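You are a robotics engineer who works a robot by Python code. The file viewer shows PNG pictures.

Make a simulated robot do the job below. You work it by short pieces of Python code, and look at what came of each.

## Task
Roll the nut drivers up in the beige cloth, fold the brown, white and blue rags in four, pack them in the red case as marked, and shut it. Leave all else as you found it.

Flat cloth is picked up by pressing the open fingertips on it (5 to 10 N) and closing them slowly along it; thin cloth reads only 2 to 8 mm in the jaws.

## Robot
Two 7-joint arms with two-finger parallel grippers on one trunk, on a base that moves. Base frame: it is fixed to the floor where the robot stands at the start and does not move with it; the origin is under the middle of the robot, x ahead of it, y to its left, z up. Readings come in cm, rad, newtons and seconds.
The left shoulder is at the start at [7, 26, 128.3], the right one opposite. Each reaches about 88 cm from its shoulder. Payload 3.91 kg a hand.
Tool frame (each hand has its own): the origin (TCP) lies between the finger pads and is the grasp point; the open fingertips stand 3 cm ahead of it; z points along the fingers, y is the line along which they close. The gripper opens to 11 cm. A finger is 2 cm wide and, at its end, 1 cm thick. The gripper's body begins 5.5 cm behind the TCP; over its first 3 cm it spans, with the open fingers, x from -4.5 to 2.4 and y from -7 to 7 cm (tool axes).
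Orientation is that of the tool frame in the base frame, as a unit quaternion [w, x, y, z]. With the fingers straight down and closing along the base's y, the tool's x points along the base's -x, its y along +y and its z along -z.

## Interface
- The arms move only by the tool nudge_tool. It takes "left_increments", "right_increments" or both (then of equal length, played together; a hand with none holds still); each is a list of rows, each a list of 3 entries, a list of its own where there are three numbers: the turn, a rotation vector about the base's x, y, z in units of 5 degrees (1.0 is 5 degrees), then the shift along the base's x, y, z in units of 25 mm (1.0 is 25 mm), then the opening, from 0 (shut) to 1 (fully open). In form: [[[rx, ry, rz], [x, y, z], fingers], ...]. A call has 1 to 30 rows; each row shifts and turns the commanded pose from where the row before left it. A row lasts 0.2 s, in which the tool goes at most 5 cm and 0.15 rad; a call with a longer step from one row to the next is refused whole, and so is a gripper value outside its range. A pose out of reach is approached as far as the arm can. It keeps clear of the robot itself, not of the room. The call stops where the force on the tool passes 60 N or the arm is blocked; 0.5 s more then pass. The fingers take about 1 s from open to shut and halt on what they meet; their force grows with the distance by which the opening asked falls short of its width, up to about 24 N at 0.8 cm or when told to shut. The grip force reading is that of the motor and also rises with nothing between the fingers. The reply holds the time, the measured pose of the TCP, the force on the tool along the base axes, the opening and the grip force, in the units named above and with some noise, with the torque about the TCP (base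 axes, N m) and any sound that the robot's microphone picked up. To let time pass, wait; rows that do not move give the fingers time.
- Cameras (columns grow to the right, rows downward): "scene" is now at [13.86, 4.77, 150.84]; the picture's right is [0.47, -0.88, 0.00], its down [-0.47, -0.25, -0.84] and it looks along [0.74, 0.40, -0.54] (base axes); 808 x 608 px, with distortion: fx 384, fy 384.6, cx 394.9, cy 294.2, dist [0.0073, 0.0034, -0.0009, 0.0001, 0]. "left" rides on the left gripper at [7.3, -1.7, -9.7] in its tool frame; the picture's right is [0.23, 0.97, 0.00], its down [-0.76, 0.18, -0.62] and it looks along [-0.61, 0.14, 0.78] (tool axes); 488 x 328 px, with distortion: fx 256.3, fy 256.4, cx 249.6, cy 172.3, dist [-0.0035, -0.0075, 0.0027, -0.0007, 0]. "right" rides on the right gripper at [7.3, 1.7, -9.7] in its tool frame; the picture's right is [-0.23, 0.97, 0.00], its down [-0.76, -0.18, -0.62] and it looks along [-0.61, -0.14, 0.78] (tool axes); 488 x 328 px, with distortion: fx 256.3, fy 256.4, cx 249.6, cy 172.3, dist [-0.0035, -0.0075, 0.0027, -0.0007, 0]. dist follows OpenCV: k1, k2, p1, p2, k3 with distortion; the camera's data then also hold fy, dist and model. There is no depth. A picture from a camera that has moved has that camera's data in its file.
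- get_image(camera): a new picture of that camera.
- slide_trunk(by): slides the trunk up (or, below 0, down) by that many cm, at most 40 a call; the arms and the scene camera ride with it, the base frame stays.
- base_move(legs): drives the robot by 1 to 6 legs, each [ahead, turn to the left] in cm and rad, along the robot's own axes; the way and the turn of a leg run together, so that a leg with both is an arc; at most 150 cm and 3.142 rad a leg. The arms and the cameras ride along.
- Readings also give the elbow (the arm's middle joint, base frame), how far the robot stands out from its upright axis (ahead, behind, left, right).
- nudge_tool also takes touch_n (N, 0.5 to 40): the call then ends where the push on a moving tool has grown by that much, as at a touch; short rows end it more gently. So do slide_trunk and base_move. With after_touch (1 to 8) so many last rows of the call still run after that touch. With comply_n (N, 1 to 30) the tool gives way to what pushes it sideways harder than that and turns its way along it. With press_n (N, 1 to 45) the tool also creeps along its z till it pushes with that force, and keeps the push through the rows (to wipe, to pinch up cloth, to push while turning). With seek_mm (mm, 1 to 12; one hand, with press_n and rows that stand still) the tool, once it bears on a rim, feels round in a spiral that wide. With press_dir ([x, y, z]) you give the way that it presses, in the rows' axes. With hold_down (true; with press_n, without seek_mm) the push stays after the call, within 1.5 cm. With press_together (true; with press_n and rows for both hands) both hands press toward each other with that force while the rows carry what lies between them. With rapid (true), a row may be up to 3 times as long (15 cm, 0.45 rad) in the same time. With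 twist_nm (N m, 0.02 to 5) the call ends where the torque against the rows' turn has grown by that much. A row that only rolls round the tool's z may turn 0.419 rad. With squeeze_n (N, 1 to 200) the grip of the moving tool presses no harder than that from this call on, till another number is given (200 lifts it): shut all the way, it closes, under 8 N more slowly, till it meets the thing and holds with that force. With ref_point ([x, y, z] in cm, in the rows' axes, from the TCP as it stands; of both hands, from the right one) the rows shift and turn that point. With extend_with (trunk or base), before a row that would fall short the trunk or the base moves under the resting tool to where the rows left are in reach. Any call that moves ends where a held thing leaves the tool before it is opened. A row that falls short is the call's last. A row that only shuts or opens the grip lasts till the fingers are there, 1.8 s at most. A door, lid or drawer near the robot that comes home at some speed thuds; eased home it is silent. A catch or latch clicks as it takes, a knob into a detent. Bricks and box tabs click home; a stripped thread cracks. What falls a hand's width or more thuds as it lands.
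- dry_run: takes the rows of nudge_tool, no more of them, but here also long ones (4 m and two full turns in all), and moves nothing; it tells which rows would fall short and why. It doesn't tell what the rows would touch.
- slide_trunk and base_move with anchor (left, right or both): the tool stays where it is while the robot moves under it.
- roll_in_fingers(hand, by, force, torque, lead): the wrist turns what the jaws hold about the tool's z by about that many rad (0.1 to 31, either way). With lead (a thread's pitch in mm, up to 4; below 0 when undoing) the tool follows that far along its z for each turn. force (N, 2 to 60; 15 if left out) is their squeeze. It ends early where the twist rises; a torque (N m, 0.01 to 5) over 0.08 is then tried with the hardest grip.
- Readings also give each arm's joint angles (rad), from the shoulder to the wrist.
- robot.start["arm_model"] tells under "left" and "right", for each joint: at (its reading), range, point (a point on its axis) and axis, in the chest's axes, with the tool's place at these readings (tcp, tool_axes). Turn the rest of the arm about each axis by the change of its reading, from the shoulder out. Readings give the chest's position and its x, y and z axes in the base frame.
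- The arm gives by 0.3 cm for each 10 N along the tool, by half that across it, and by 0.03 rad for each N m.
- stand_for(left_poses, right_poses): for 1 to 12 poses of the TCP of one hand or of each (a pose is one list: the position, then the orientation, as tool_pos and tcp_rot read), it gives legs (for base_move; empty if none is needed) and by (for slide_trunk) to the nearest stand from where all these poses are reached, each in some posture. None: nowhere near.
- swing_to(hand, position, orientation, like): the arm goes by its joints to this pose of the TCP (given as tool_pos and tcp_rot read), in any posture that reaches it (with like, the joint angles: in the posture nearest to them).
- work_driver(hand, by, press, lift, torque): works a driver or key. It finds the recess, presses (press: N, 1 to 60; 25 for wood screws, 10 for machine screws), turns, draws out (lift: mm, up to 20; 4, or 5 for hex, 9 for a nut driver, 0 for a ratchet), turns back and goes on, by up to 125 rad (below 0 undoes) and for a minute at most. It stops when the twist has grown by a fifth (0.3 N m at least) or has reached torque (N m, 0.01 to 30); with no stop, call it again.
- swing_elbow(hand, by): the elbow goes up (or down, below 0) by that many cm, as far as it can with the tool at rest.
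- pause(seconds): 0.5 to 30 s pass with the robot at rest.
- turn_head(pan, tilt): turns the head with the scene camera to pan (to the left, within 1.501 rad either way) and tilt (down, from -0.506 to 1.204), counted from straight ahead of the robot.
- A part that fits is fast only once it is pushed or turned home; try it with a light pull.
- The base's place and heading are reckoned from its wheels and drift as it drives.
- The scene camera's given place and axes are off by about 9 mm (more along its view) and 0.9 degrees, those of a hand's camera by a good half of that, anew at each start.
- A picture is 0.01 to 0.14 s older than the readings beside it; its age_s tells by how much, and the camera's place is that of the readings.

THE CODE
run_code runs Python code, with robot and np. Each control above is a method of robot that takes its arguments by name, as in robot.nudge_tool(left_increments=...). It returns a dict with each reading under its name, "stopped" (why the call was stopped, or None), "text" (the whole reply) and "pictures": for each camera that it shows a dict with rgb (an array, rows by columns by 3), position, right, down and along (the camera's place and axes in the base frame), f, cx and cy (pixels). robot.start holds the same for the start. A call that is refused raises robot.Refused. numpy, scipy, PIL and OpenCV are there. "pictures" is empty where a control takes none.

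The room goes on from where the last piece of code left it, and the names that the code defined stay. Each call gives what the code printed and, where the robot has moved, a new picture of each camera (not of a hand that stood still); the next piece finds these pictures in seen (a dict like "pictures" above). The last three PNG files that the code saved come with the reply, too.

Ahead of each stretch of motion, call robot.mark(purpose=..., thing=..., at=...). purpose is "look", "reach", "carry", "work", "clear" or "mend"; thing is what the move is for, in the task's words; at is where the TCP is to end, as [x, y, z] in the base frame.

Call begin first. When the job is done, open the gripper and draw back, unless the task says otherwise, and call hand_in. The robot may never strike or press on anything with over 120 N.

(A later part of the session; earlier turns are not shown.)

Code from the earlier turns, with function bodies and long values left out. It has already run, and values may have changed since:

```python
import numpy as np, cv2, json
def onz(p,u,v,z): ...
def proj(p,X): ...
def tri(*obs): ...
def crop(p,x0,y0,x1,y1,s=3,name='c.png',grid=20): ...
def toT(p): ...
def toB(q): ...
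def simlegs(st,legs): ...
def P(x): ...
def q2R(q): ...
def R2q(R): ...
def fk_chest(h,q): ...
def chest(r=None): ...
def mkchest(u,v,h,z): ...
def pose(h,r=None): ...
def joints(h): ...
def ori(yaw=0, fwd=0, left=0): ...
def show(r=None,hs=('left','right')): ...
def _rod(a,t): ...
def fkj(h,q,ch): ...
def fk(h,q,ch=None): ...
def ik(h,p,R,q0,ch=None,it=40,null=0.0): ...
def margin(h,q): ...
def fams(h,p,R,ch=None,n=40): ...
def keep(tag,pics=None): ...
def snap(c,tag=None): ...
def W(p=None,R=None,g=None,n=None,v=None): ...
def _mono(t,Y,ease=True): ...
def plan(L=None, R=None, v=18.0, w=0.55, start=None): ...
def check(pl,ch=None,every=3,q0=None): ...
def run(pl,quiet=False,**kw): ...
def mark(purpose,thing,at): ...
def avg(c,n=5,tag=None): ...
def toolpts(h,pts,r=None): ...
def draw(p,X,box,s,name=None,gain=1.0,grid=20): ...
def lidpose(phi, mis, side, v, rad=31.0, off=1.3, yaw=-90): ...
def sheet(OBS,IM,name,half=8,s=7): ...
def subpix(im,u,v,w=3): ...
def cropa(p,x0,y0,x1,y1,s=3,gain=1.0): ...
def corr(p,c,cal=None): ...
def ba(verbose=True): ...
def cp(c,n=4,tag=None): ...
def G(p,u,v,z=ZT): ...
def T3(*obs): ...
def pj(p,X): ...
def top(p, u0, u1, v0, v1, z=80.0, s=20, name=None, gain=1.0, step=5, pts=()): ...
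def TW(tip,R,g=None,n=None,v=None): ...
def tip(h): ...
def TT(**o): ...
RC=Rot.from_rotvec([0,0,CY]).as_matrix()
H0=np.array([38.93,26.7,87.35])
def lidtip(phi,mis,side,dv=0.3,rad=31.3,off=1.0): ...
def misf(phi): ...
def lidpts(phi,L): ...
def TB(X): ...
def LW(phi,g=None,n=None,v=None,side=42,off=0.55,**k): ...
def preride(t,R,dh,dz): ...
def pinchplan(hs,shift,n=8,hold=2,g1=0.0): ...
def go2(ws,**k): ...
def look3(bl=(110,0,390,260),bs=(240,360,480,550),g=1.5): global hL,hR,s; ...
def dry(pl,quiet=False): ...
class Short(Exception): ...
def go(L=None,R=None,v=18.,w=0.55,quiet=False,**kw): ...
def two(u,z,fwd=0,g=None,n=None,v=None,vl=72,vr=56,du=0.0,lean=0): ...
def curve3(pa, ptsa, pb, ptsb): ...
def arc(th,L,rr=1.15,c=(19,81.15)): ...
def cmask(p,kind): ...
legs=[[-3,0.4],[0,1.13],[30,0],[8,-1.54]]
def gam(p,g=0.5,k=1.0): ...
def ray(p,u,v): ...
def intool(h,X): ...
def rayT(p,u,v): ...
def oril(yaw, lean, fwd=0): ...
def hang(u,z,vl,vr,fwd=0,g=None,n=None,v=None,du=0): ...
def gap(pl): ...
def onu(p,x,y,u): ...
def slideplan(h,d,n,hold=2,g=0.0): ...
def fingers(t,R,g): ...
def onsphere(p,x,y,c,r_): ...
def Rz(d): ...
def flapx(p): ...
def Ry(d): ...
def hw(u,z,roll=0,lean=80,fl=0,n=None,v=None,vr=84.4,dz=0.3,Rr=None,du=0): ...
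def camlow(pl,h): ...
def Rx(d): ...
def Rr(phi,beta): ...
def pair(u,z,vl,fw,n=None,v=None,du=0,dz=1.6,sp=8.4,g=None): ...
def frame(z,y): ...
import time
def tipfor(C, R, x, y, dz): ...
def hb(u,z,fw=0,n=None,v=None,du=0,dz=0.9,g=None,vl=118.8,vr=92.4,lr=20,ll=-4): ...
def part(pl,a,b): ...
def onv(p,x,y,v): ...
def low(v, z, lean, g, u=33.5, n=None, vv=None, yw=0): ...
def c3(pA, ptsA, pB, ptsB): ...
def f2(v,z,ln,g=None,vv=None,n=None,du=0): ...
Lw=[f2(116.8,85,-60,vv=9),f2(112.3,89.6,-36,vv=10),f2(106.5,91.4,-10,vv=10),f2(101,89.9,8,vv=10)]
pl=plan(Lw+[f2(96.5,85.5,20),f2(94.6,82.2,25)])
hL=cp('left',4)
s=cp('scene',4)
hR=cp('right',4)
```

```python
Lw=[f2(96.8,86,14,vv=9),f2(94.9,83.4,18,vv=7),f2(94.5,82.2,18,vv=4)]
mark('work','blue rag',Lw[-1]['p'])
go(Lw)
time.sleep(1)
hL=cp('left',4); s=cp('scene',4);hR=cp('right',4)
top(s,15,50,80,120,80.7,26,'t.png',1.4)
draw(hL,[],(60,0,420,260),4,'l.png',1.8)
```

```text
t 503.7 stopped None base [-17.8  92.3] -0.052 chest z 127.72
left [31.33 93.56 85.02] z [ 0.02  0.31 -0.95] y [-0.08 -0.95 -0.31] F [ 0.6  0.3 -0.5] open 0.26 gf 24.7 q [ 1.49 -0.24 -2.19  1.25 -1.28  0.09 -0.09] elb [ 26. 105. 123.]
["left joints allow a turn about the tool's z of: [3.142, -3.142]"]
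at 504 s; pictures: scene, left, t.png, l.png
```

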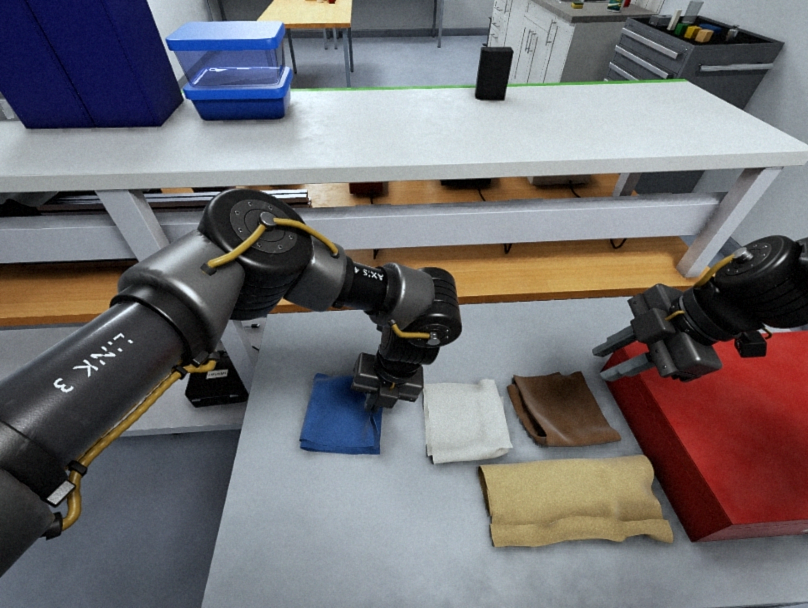

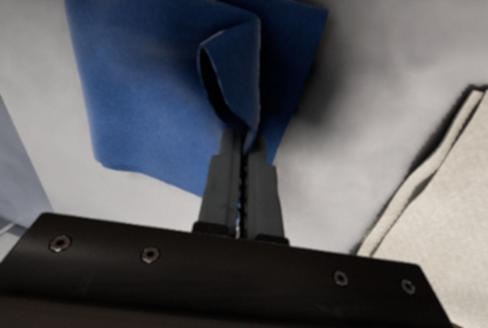

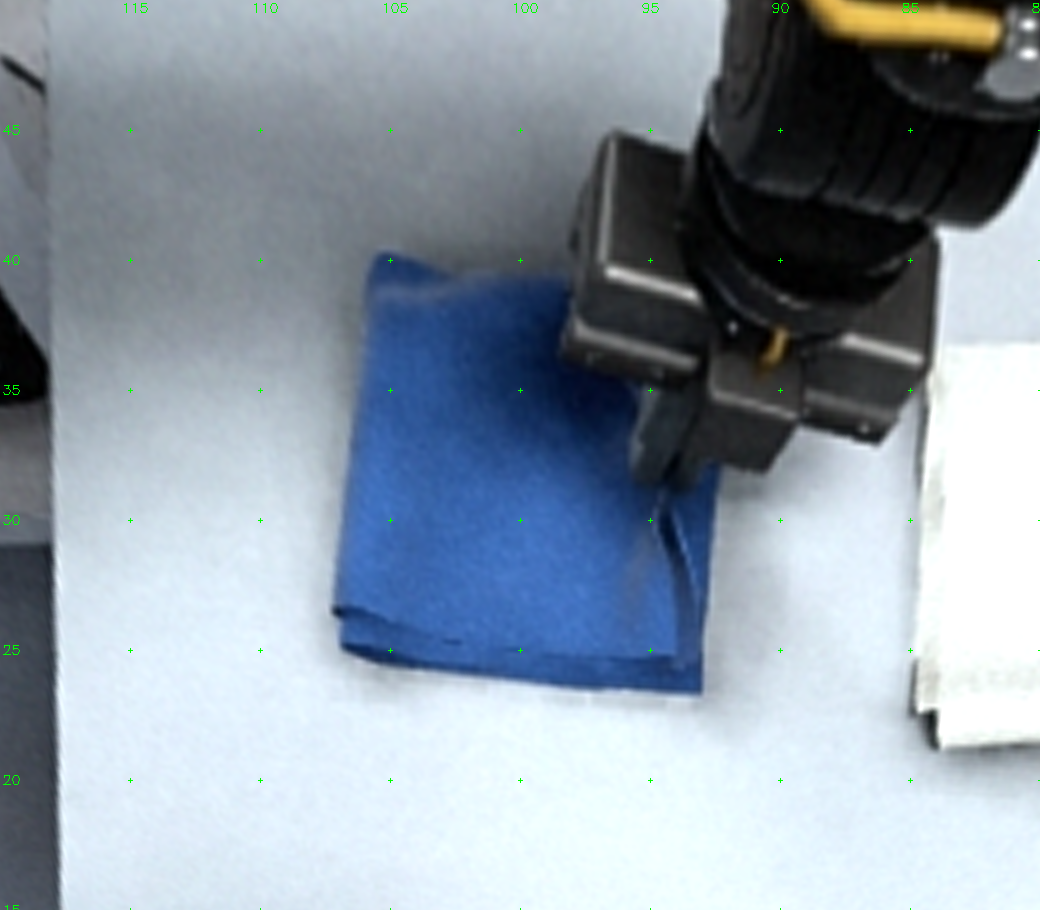

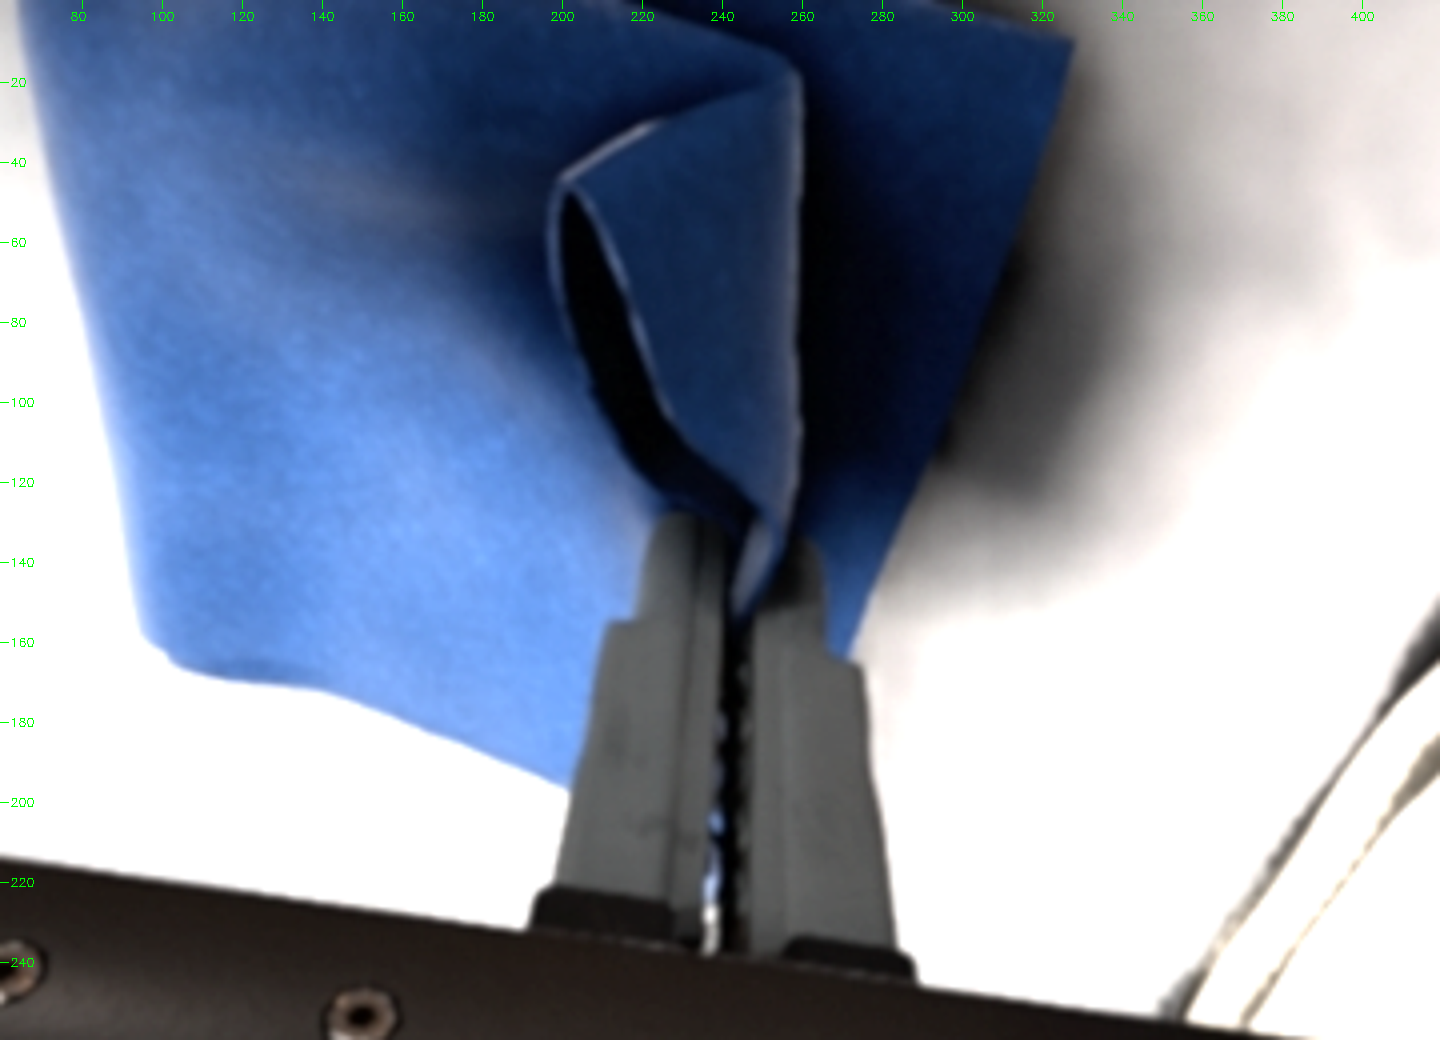

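```python
def lf(v,z,ln,g,n=None,vv=None):
    # (v,z): inner tip edge of the finger on the +v side
    R_=Rz(-4.5)@ori(180,0,ln);return TW(np.array([33.5+(v-118.8)*0.087,v,z])+R_[:,1]*g/2,R_,g,n,vv)
Lw=[lf(94.5,82.3,14,2.4,n=4),lf(92.2,82.0,12,2.6,n=3),lf(91,82.8,10,2.8,n=2),lf(93,89,2,4.0,vv=12),TW([32.5,101,92],Rz(-4.5)@ori(180,0,-6),g=5.5,v=12)]
pl=plan(Lw);check(pl)
mark('clear','blue rag',Lw[-1]['p'])
go(Lw)
time.sleep(1)
hL=cp('left',4); s=cp('scene',4);hR=cp('right',4)
top(s,15,50,80,120,80.7,26,'t.png',1.4)
top(hL,15,50,80,120,80.7,26,'l.png',1.6)
```

```text
left rows 17 worst (np.float64(0.0), 17) min margin 0.17 q end [ 1.66  0.33 -1.95  1.79 -1.11  0.02 -0.15] elbow [ 26. 105. 122.] [ 29. 125. 130.]
t 508.2 stopped None base [-17.8  92.3] -0.052 chest z 127.83
left [ 32.56 101.39  95.02] z [-0.   -0.1  -0.99] y [-0.08 -0.99  0.1 ] F [ 0.5  0.1 -0.4] open 5.5 gf 0.1 q [ 1.66  0.33 -1.96  1.79 -1.1   0.02 -0.15] elb [ 28. 125. 130.]
["left joints allow a turn about the tool's z of: [2.967, -3.142]"]
at 508 s; pictures: scene, left, t.png, l.png
```

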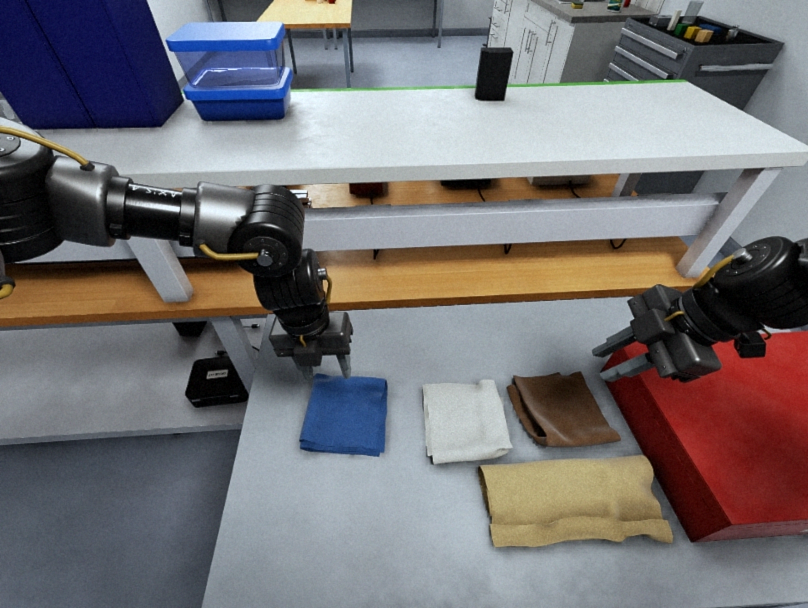

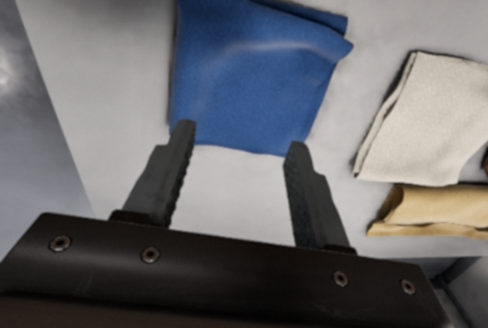

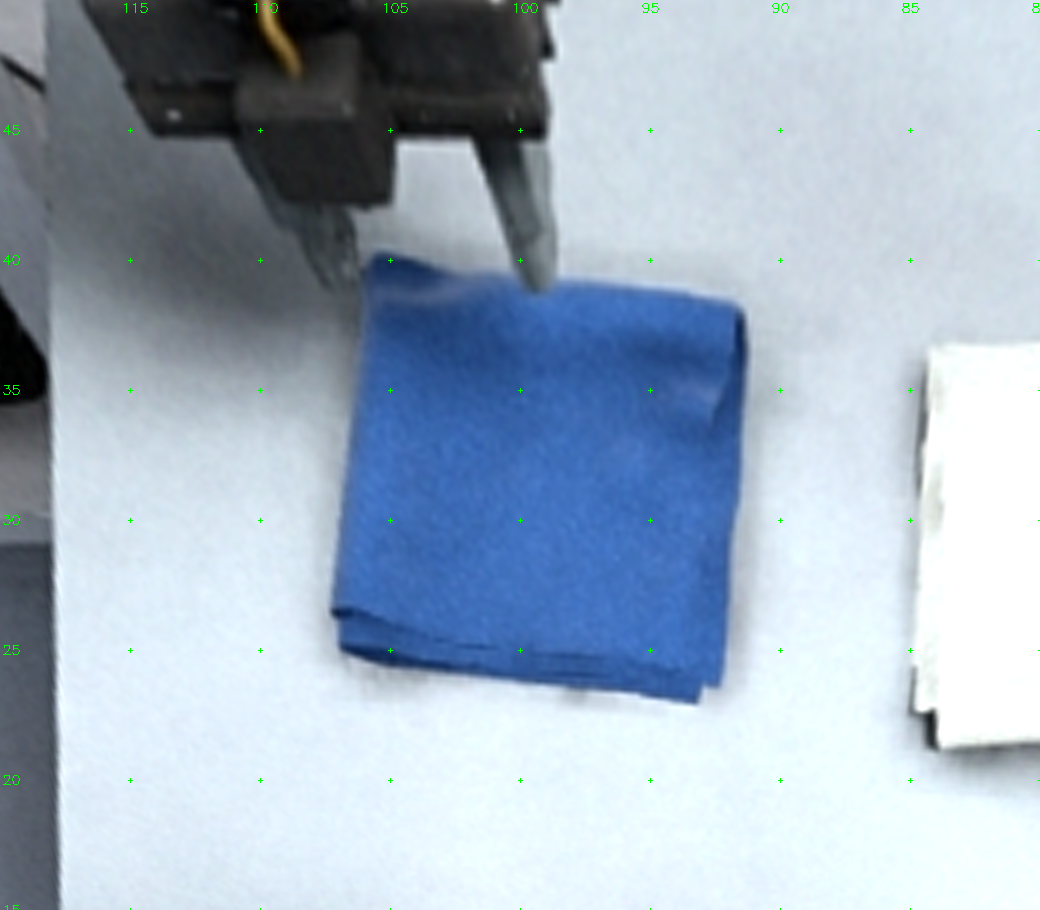

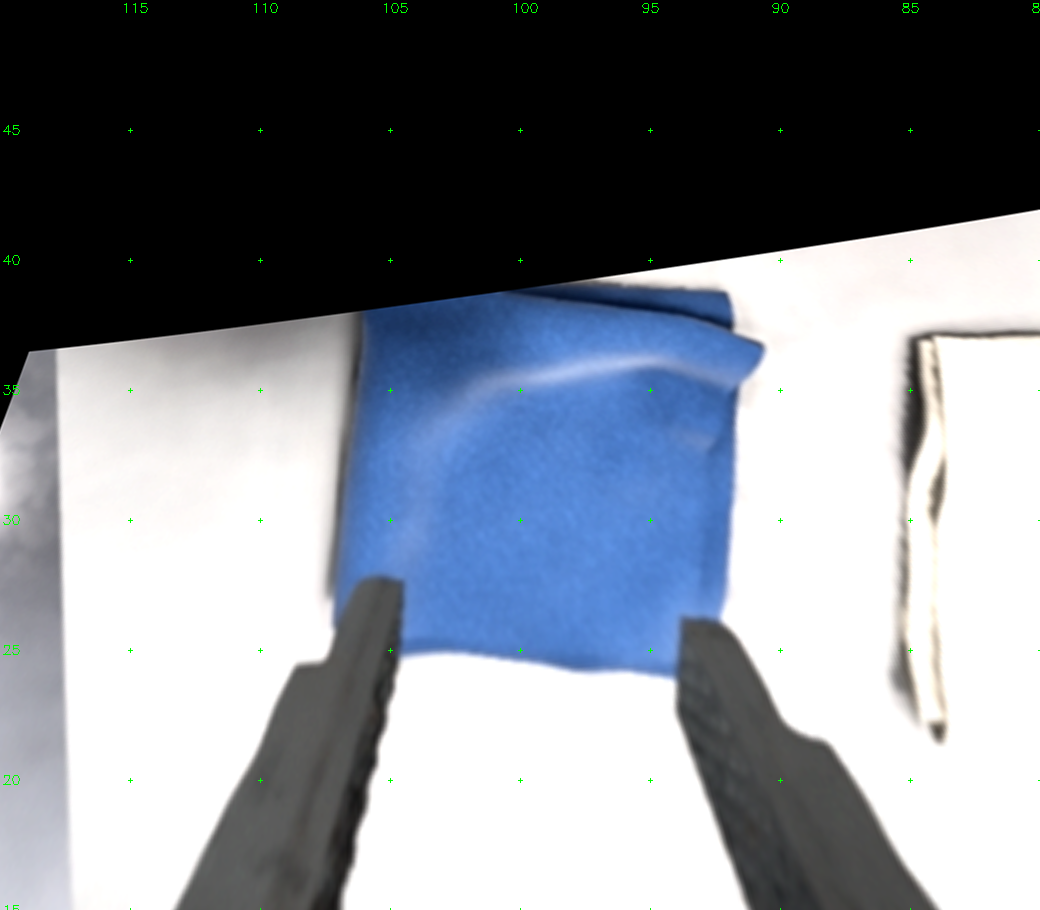

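```python
print(legs); print(H0,RC.round(3))
def reach(h,tipp,R_,ch,q0,label=''):
    p=np.array(tipp,float)-3*R_[:,2]
    q,e,er=ik(h,p,R_,q0,ch,it=80,null=0.2)
    print(f'{label:14s}',h[0],'err',round(e+20*er,2),'m',round(margin(h,q),2),q.round(2),fk(h,q,ch)[2][3].round(0));return q
for st in [(-20,50,0,128),(-22,52,0,134)]:
    print(st);ch=mkchest(*st)
    q=joints('right')
    for phi in (0,20,40,60,80,99):
        t_,R_=lidtip(phi,misf(phi),42,off=0.85);q=reach('right',t_,R_,ch,q,'lid%d'%phi)
    ql=joints('left')
    for t_,R_,lb in [([29.3,45,104],ori(180,8,-20),'carry'),([29.3,19,94],ori(180,8,-15),'b0'),([29.3,32,82],ori(180,8,-25),'b1'),([16.3,68.3,80.2],ori(90,0,-10),'rollpick'),([14,38,81],ori(90,0,-15),'rollplace'),([22.5,77,80.3],ori(90,15,0),'whitepick')]:
        ql=reach('left',t_,R_,ch,ql,lb)
    q=joints('right')
    for t_,R_,lb in [([16.3,58,80.2],ori(-270,0,12),'rollpick'),([14,27.5,81],ori(-270,0,10),'rollplace'),([24,57,80.3],ori(-270,15,0),'brownpick'),([22.5,77,80.3],ori(-270,15,10),'whitepick'),([29.3,46,95],ori(-180,8,15),'L0'),([29.3,35,82],ori(-180,8,25),'L1')]:
        q=reach('right',t_,R_,ch,q,lb)
```

```text
[[-3, 0.4], [0, 1.13], [30, 0], [8, -1.54]]
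[38.93 26.7  87.35] [[ 0.999 -0.034  0.   ]
 [ 0.034  0.999  0.   ]
 [ 0.     0.     1.   ]]
(-20, 50, 0, 128)
lid0           r err 0.0 m 0.47 [-0.22  1.13 -1.31  2.04  0.78  0.44 -1.05] [-16.  -9. 110.]
lid20          r err 1.62 m 0.04 [-0.96  1.09  0.02  2.47  0.    0.04 -0.71] [-26. -10. 115.]
lid40          r err 6.38 m 0.04 [-1.11  1.51  0.74  2.47 -0.3   0.08  0.23] [-12. -14. 126.]
lid60          r err 0.0 m 0.13 [-0.49  2.04  0.37  2.38 -0.28  0.16  0.96] [ -2.  -9. 143.]
lid80          r err 0.0 m 0.27 [-0.74  2.29  0.63  1.88 -0.31  0.61  1.17] [  7.  -3. 146.]
lid99          r err 0.01 m 0.04 [-1.04  2.53  0.85  1.28 -0.51  0.99  1.1 ] [ 16.   4. 143.]
carry          l err 0.0 m 0.44 [ 1.8   0.14 -1.77  1.83 -1.02 -0.01  0.15] [ 24.  78. 136.]
b0             l err 18.94 m 0.04 [ 1.51 -0.36 -1.87  1.11 -1.1   0.18 -0.14] [ 21.  60. 125.]
b1             l err 0.0 m 0.25 [ 1.08 -0.15 -1.51  1.16 -0.98 -0.44 -0.53] [ 20.  67. 111.]
rollpick       l err 0.0 m 0.37 [ 1.2   0.64 -1.84  2.09 -1.09 -0.46 -1.81] [ 17.  96. 116.]
rollplace      l err 0.0 m 0.26 [ 1.21 -0.14 -1.83  1.66 -1.12 -0.43 -1.44] [ 21.  68. 114.]
whitepick      l err 0.0 m 0.34 [ 1.21  0.76 -1.84  2.08 -1.12 -0.73 -1.93] [ 14. 100. 117.]
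rollpick       r err 0.0 m 0.33 [ 1.22 -0.07 -1.84  1.66 -1.14 -0.39  1.66] [ 22.  30. 114.]
rollplace      r err 0.0 m 0.32 [ 1.18  0.78 -1.81  2.19 -1.11 -0.48  1.28] [ 13.  -1. 116.]
brownpick      r err 0.0 m 0.17 [ 1.29 -0.23 -1.94  1.45 -1.28 -0.49  1.71] [ 21.  36. 117.]
whitepick      r err 5.66 m 0.04 [ 0.47 -0.36 -1.04  1.21 -0.43 -1.39 -0.02] [ 4. 40. 98.]
L0             r err 5.8 m 0.04 [ 0.3  -0.18 -0.43  1.99  0.31 -1.97 -2.93] [ 1. 32. 93.]
L1             r err 4.43 m 0.04 [ 0.24 -0.36  0.3   1.8  -0.38 -1.89 -2.96] [-2. 36. 94.]
(-22, 52, 0, 134)
lid0           r err 0.0 m 0.71 [-0.19  1.03 -1.25  1.78  0.76  0.55 -0.91] [-18.  -5. 112.]
lid20          r err 0.0 m 0.21 [-0.11  1.38 -1.21  2.31  0.56  0.1  -0.74] [-15. -11. 124.]
lid40          r err 0.91 m 0.04 [ 0.33  1.57 -0.98  2.47 -0.07 -0.12  0.05] [-13. -12. 132.]
lid60          r err 0.0 m 0.24 [ 1.12  1.3  -0.99  2.27 -0.89  0.13  0.76] [ -3. -10. 130.]
lid80          r err 0.0 m 0.48 [ 1.7   1.01 -1.55  1.75 -0.99  0.47  0.81] [  8.  -4. 137.]
lid99          r err 0.0 m 0.43 [ 1.83  0.6  -1.91  1.02 -1.03  0.91  0.61] [ 17.   7. 141.]
carry          l err 0.0 m 0.44 [ 1.64  0.08 -1.76  1.66 -1.03 -0.09  0.  ] [ 23.  78. 136.]
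b0             l err 16.78 m 0.04 [ 1.24 -0.36 -1.69  0.89 -1.1  -0.16 -0.41] [ 17.  62. 123.]
b1             l err 0.0 m 0.13 [ 0.93 -0.27 -1.35  0.77 -0.85 -0.46 -0.96] [ 14.  65. 113.]
rollpick       l err 0.0 m 0.44 [ 1.05  0.57 -1.77  1.86 -1.03 -0.48 -2.  ] [ 14.  96. 117.]
rollplace      l err 0.0 m 0.24 [ 1.01 -0.16 -1.73  1.36 -1.09 -0.5  -1.77] [ 16.  69. 114.]
whitepick      l err 0.0 m 0.47 [ 1.03  0.69 -1.73  1.85 -1.   -0.76 -2.16] [ 11. 100. 117.]
rollpick       r err 0.0 m 0.36 [ 1.04  0.01 -1.74  1.49 -1.11 -0.48  1.35] [ 17.  29. 114.]
rollplace      r err 0.0 m 0.42 [ 0.96  0.81 -1.65  1.96 -1.04 -0.49  0.97] [  8.   1. 118.]
brownpick      r err 0.0 m 0.22 [ 1.05 -0.13 -1.73  1.26 -1.25 -0.72  1.33] [ 17.  34. 115.]
whitepick      r err 4.87 m 0.04 [ 0.51 -0.36 -1.03  1.   -0.42 -1.26 -0.04] [  3.  42. 105.]
L0             r err 0.93 m 0.04 [ 0.31 -0.29 -0.16  1.83  0.   -1.97 -2.92] [ -1.  37. 101.]
L1             r err 2.31 m 0.04 [ 0.36 -0.36  0.66  1.51 -0.72 -1.74 -2.96] [ -0.  38. 101.]
at 508 s; pictures: none, as the robot has not moved
```

```python
PR=[('lid%d'%p_,)+lidtip(p_,misf(p_),42,off=0.85) for p_ in (0,20,40,60,80,95)]
PR2=[('rollpick',[16.3,58,80.2],ori(-270,0,20)),('rollplace',[14,27,81],ori(-270,0,12))]
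PR3=[('brpick',[24,57,80.3],ori(-90,12,10)),('br0',[29.3,7,95],ori(-180,10,-10)),('br1',[29.3,19,82],ori(-180,10,-20))]
PL=[('b0',[29.3,19.5,94],ori(180,10,-25)),('b1',[29.3,32,82],ori(180,10,-25)),('w0',[29.3,46,95],ori(180,10,0)),('w1',[29.3,34,82],ori(180,10,5))]
PL2=[('rollpick',[16.3,68.3,80.2],ori(90,0,-12)),('rollplace',[14,37.5,81],ori(90,0,-20)),('whpick',[22.5,77,80.3],ori(90,12,0))]
seed={'R':np.array([-0.19,1.03,-1.25,1.78,0.76,0.55,-0.91]),'R2':np.array([1.04,0.01,-1.74,1.49,-1.11,-0.48,1.35]),'R3':np.array([1.05,-0.13,-1.73,1.26,-1.25,-0.72,-1.7]),'L':np.array([1.3,-0.1,-1.6,1.2,-1.0,-0.3,-0.3]),'L2':np.array([1.05,0.57,-1.77,1.86,-1.03,-0.48,-2.0])}
def score(st,verbose=False):
    ch=mkchest(*st);out=[]
    for h,Ps,k in (('right',PR,'R'),('right',PR2,'R2'),('right',PR3,'R3'),('left',PL,'L'),('left',PL2,'L2')):
        q=seed[k]
        for lb,t_,R_ in Ps:
            q,e,er=ik(h,np.array(t_,float)-3*R_[:,2],R_,q,ch,it=45,null=0.25)
            m=margin(h,q)-0.05*(e+20*er);out.append((round(m,2),h[0]+lb))
            if verbose: print(h[0],lb,round(e+20*er,2),round(margin(h,q),2),q.round(2),fk(h,q,ch)[2][3].round(0))
    return sorted(out)[:4]
t0=time.time()
res=[]
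for st in [(u_,v_,h_,z_) for u_ in (-19,-23) for v_ in (46,52,58) for h_ in (0,-0.15,-0.3) for z_ in (132,138)]:
    res.append((score(st),st))
    if time.time()-t0>100: break
res.sort(key=lambda r:-r[0][0][0])
for r_ in res[:12]: print(r_[1],[(float(a),b) for a,b in r_[0]])
```

```text
(-19, 52, -0.3, 138) [(0.11, 'rbrpick'), (0.14, 'lw1'), (0.18, 'rlid40'), (0.23, 'lb0')]
(-19, 52, -0.3, 132) [(0.08, 'rlid40'), (0.12, 'rbrpick'), (0.15, 'lw1'), (0.2, 'rbr1')]
(-23, 52, -0.3, 132) [(0.08, 'rbrpick'), (0.15, 'lw1'), (0.19, 'rlid40'), (0.2, 'rbr1')]
(-23, 46, -0.15, 138) [(0.05, 'rbrpick'), (0.11, 'lw1'), (0.12, 'rlid40'), (0.19, 'lb0')]
(-19, 58, -0.3, 132) [(0.04, 'lb0'), (0.04, 'lw1'), (0.19, 'rlid40'), (0.23, 'rbr1')]
(-23, 52, -0.3, 138) [(0.04, 'rbrpick'), (0.12, 'lw1'), (0.18, 'rrollpick'), (0.21, 'lb0')]
(-19, 46, -0.15, 138) [(0.01, 'rlid40'), (0.11, 'rbrpick'), (0.15, 'lw1'), (0.19, 'rbr1')]
(-19, 52, -0.15, 138) [(0.01, 'lb0'), (0.04, 'lw1'), (0.09, 'rlid40'), (0.23, 'rbr1')]
(-19, 58, -0.3, 138) [(0.01, 'lb0'), (0.03, 'lw1'), (0.26, 'rbrpick'), (0.27, 'lw0')]
(-23, 58, -0.3, 132) [(0.0, 'lb0'), (0.04, 'lw1'), (0.2, 'rlid95'), (0.23, 'rbrpick')]
(-19, 46, -0.3, 138) [(-0.01, 'rbrpick'), (0.08, 'rbr0'), (0.09, 'rrollpick'), (0.11, 'rlid40')]
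(-23, 46, -0.15, 132) [(-0.01, 'rlid40'), (0.08, 'rbrpick'), (0.13, 'lw1'), (0.13, 'rlid20')]
at 508 s; pictures: none, as the robot has not moved
```

```python
RB=Rz(-5)@ori(180,0,-3)
Lw=[TW([32.6,105.3,84.5],RB,g=4.4,v=12),TW([32.6,105.5,80.9],RB,g=4.2,v=6)]
mark('reach','blue rag',Lw[-1]['p'])
go(Lw)
hL=cp('left',3)
draw(hL,[],(100,0,400,240),5,'l.png',1.8)
```

```text
t 510.1 stopped None base [-17.8  92.3] -0.052 chest z 127.94
left [ 32.61 105.63  83.88] z [-0.01 -0.05 -1.  ] y [-0.09 -0.99  0.05] F [ 0.6 -0.1 -0.3] open 4.4 gf 0.2 q [ 1.47  0.34 -2.09  1.63 -0.98 -0.1  -0.33] elb [ 27. 126. 123.]
["left joints allow a turn about the tool's z of: [2.793, -3.491]"]
at 510 s; pictures: scene, left, l.png
```

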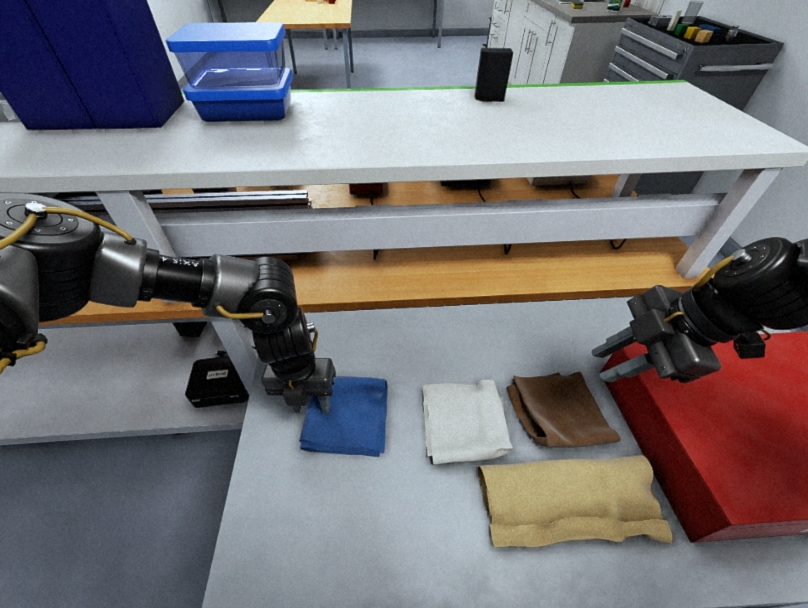

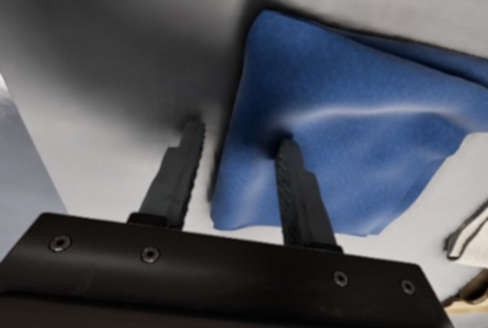

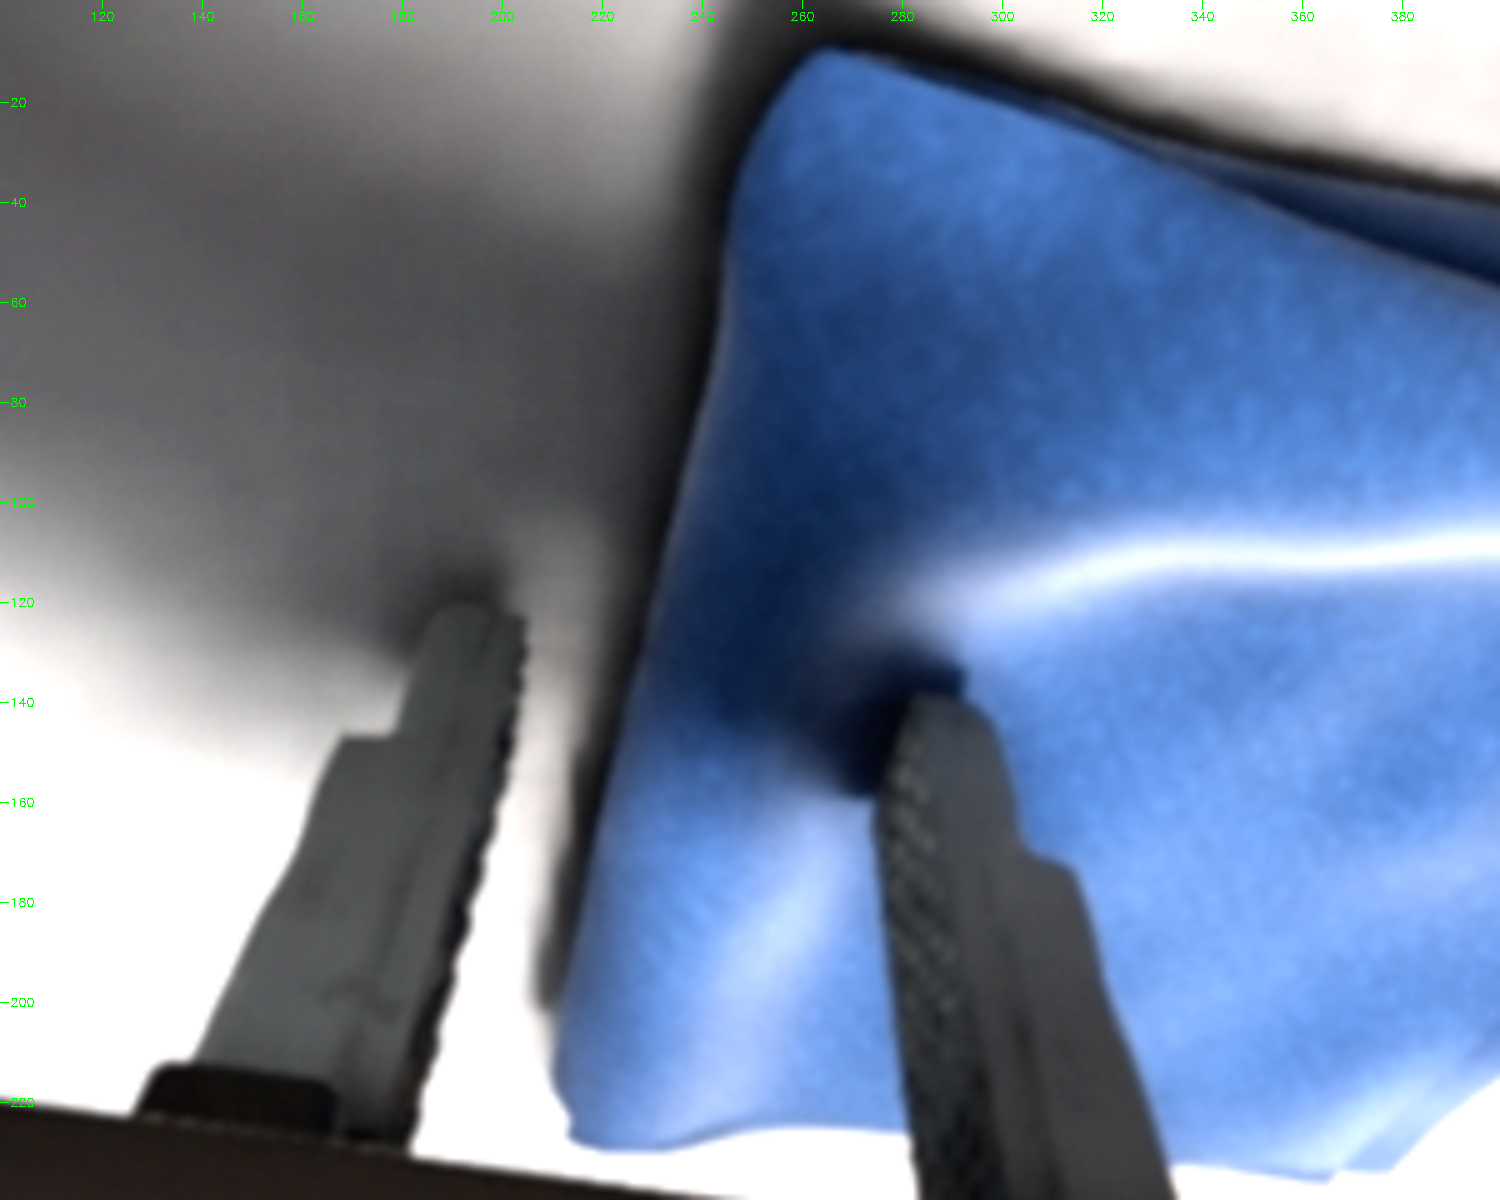

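```python
sh=RB[:,1]*2.1; sh[2]=0
r=run(pinchplan(['left'],{'left':sh},n=8,hold=4),press_n=6)
hL=cp('left',3);s=cp('scene',3)
draw(hL,[],(100,0,400,240),5,'l.png',1.8)
print(tip('left'))
```

```text
t 513.2 stopped None base [-17.8  92.3] -0.052 chest z 127.94
left [ 32.47 103.53  83.31] z [-0.01 -0.06 -1.  ] y [-0.08 -0.99  0.06] F [0.9 0.1 3.9] open 1.08 gf 22.6 q [ 1.45  0.3  -2.07  1.6  -0.98 -0.11 -0.31] elb [ 28. 124. 122.]
["left joints allow a turn about the tool's z of: [2.793, -3.491]"]
[ 32.44555253 103.35854891  80.31509685]
at 513 s; pictures: scene, left, l.png
```

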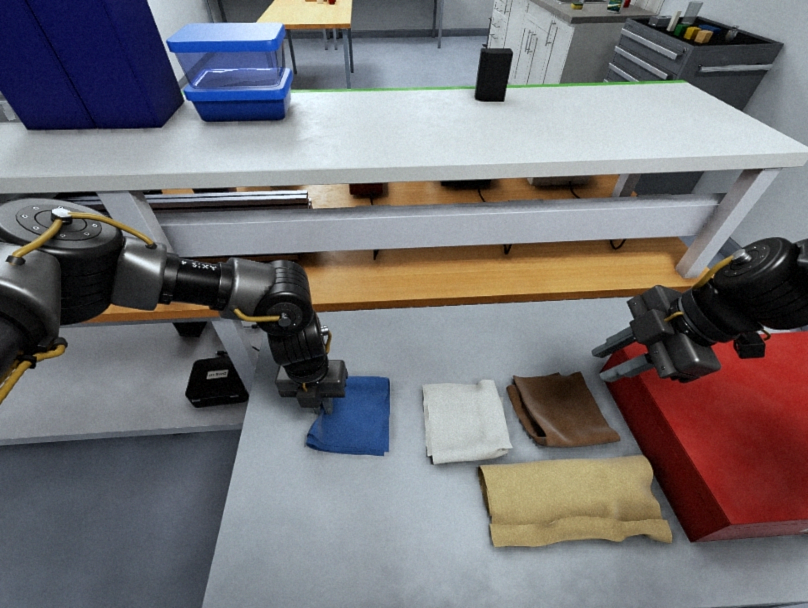

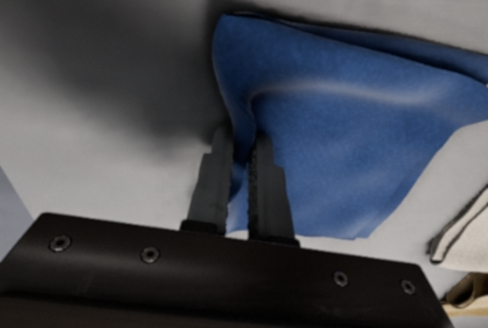

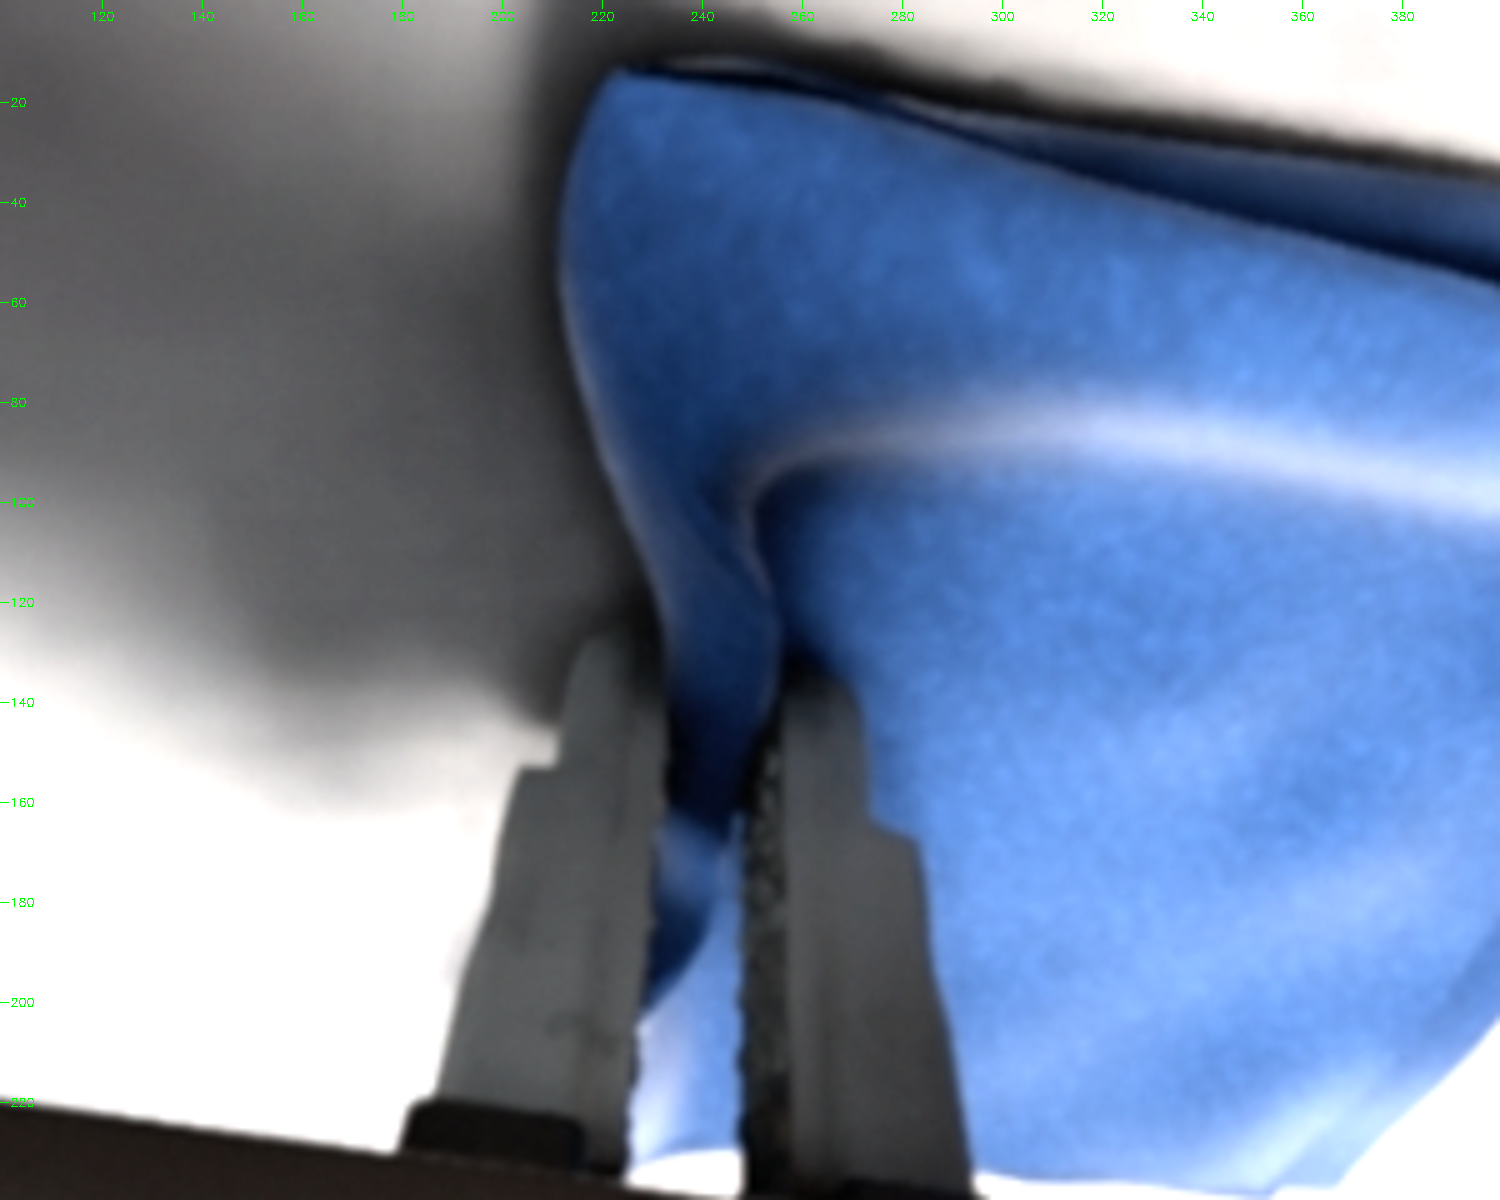

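```python
Lw=[TW([32.4,103,82.5],RB,v=4),TW([32.2,101,88],RB,v=8),TW([32,98.5,95],RB,v=9)]
mark('carry','blue rag',Lw[-1]['p'])
go(Lw)
time.sleep(2)
hL=cp('left',3);s=cp('scene',3);hR=cp('right',3)
draw(s,[],(270,330,420,470),8,'s.png',1.6,20)
draw(hR,[],(190,110,350,240),7,'r.png',1.4,20)
```

```text
t 516.0 stopped None base [-17.8  92.3] -0.052 chest z 127.67
left [31.97 98.62 97.73] z [-0.01 -0.05 -1.  ] y [-0.09 -0.99  0.05] F [ 0.5 -0.2 -0.5] open 1.03 gf 21.5 q [ 1.71  0.23 -1.92  1.78 -1.18  0.08 -0.08] elb [ 28. 122. 132.]
["left joints allow a turn about the tool's z of: [3.142, -3.142]"]
at 517 s; pictures: scene, left, s.png, r.png
```

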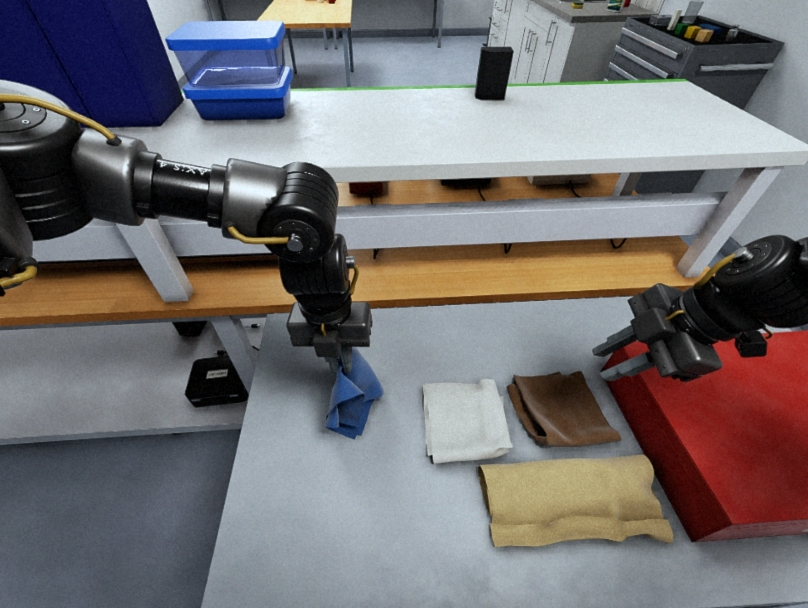

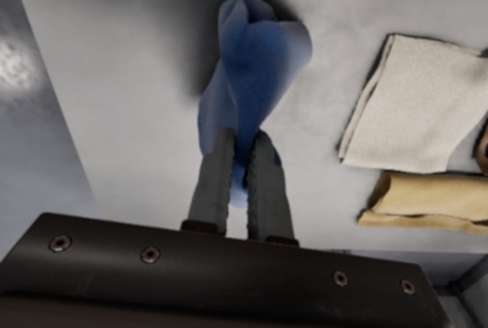

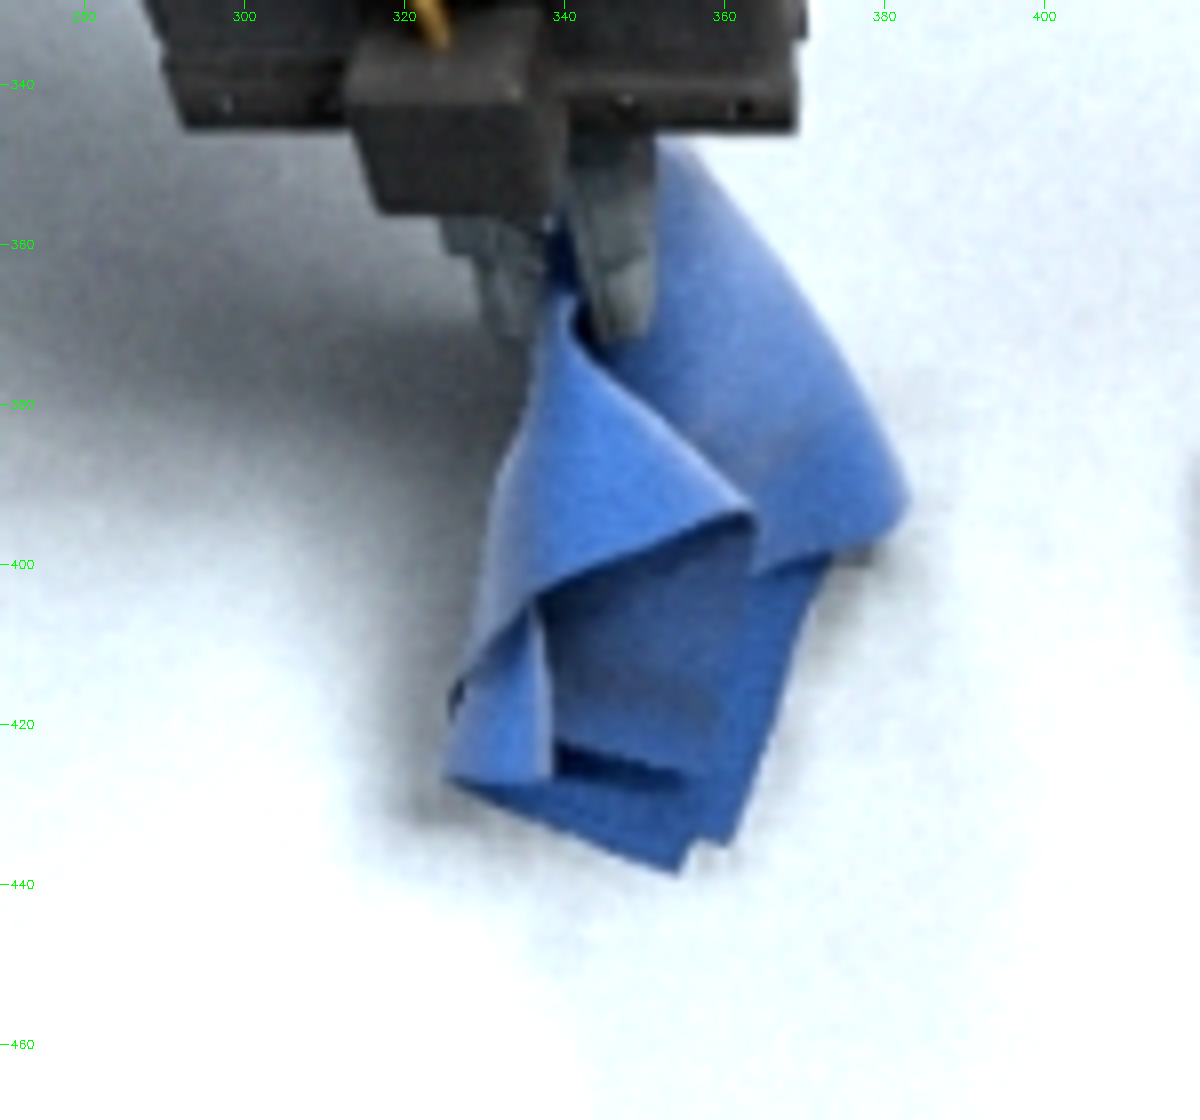

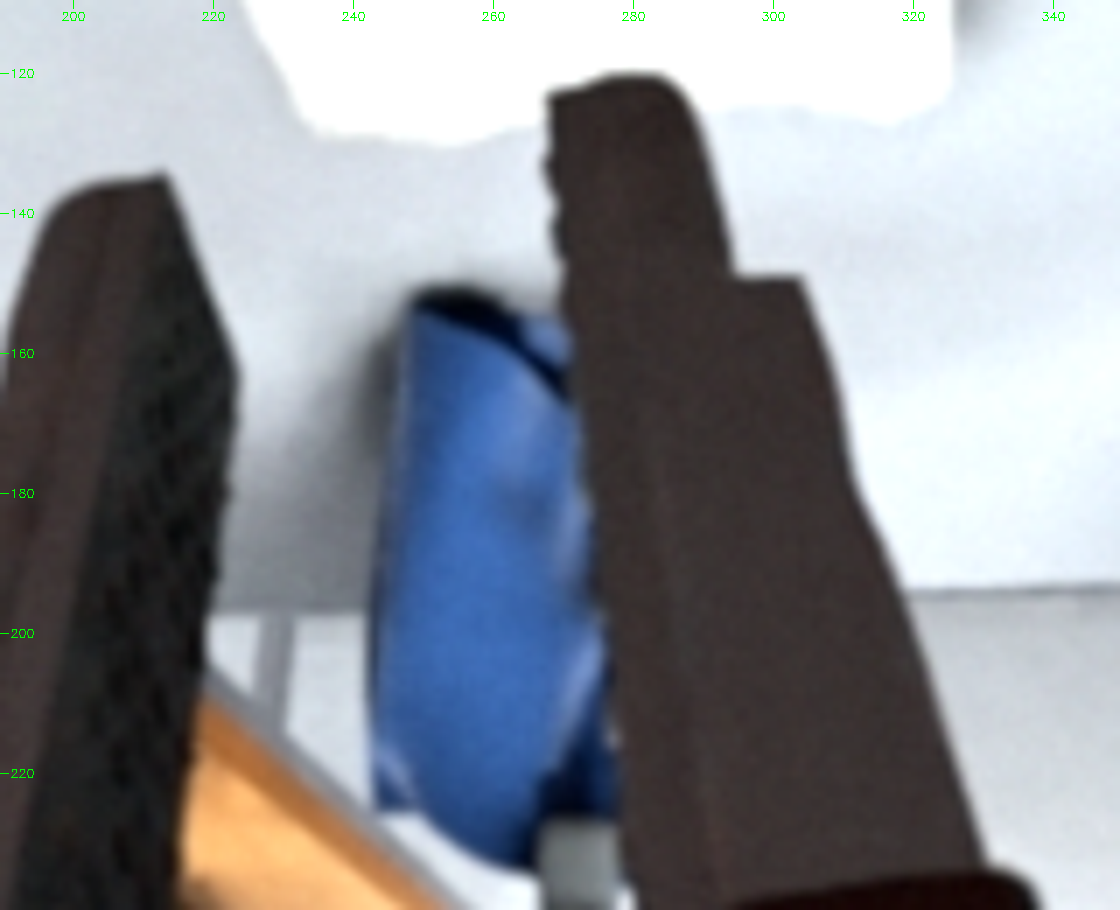

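```python
Lw=[TW([30.5,98.8,100.5],Rz(5)@ori(180,0,-4),v=8),TW([27,99,103],ori(270,5,-10),n=20)]
pl=plan(Lw);check(pl)
mark('carry','blue rag',Lw[-1]['p'])
go(Lw,w=0.45)
time.sleep(3.5)
hL=cp('left',3);s=cp('scene',3);hR=cp('right',3)
draw(s,[],(260,330,410,470),8,'s.png',1.6,20)
draw(hR,[],(190,130,350,260),7,'r.png',1.4,20)
draw(hL,[],(130,0,370,220),5,'l.png',1.8,20)
```

```text
left rows 24 worst (np.float64(0.0), 24) min margin 0.3 q end [ 1.91  0.36 -1.87  2.17 -1.1   0.03  1.85] elbow [ 26. 122. 132.] [ 28. 127. 139.]
t 522.6 stopped None base [-17.8  92.3] -0.052 chest z 127.89
left [ 26.73  99.59 105.97] z [ 0.09 -0.17 -0.98] y [1.   0.01 0.09] F [ 0.5 -0.1 -0.7] open 1.08 gf 22.2 q [ 1.83  0.37 -1.76  2.16 -1.22  0.02  1.85] elb [ 26. 127. 137.]
["left joints allow a turn about the tool's z of: [4.887, -1.047]"]
at 523 s; pictures: scene, left, s.png, r.png, l.png
```

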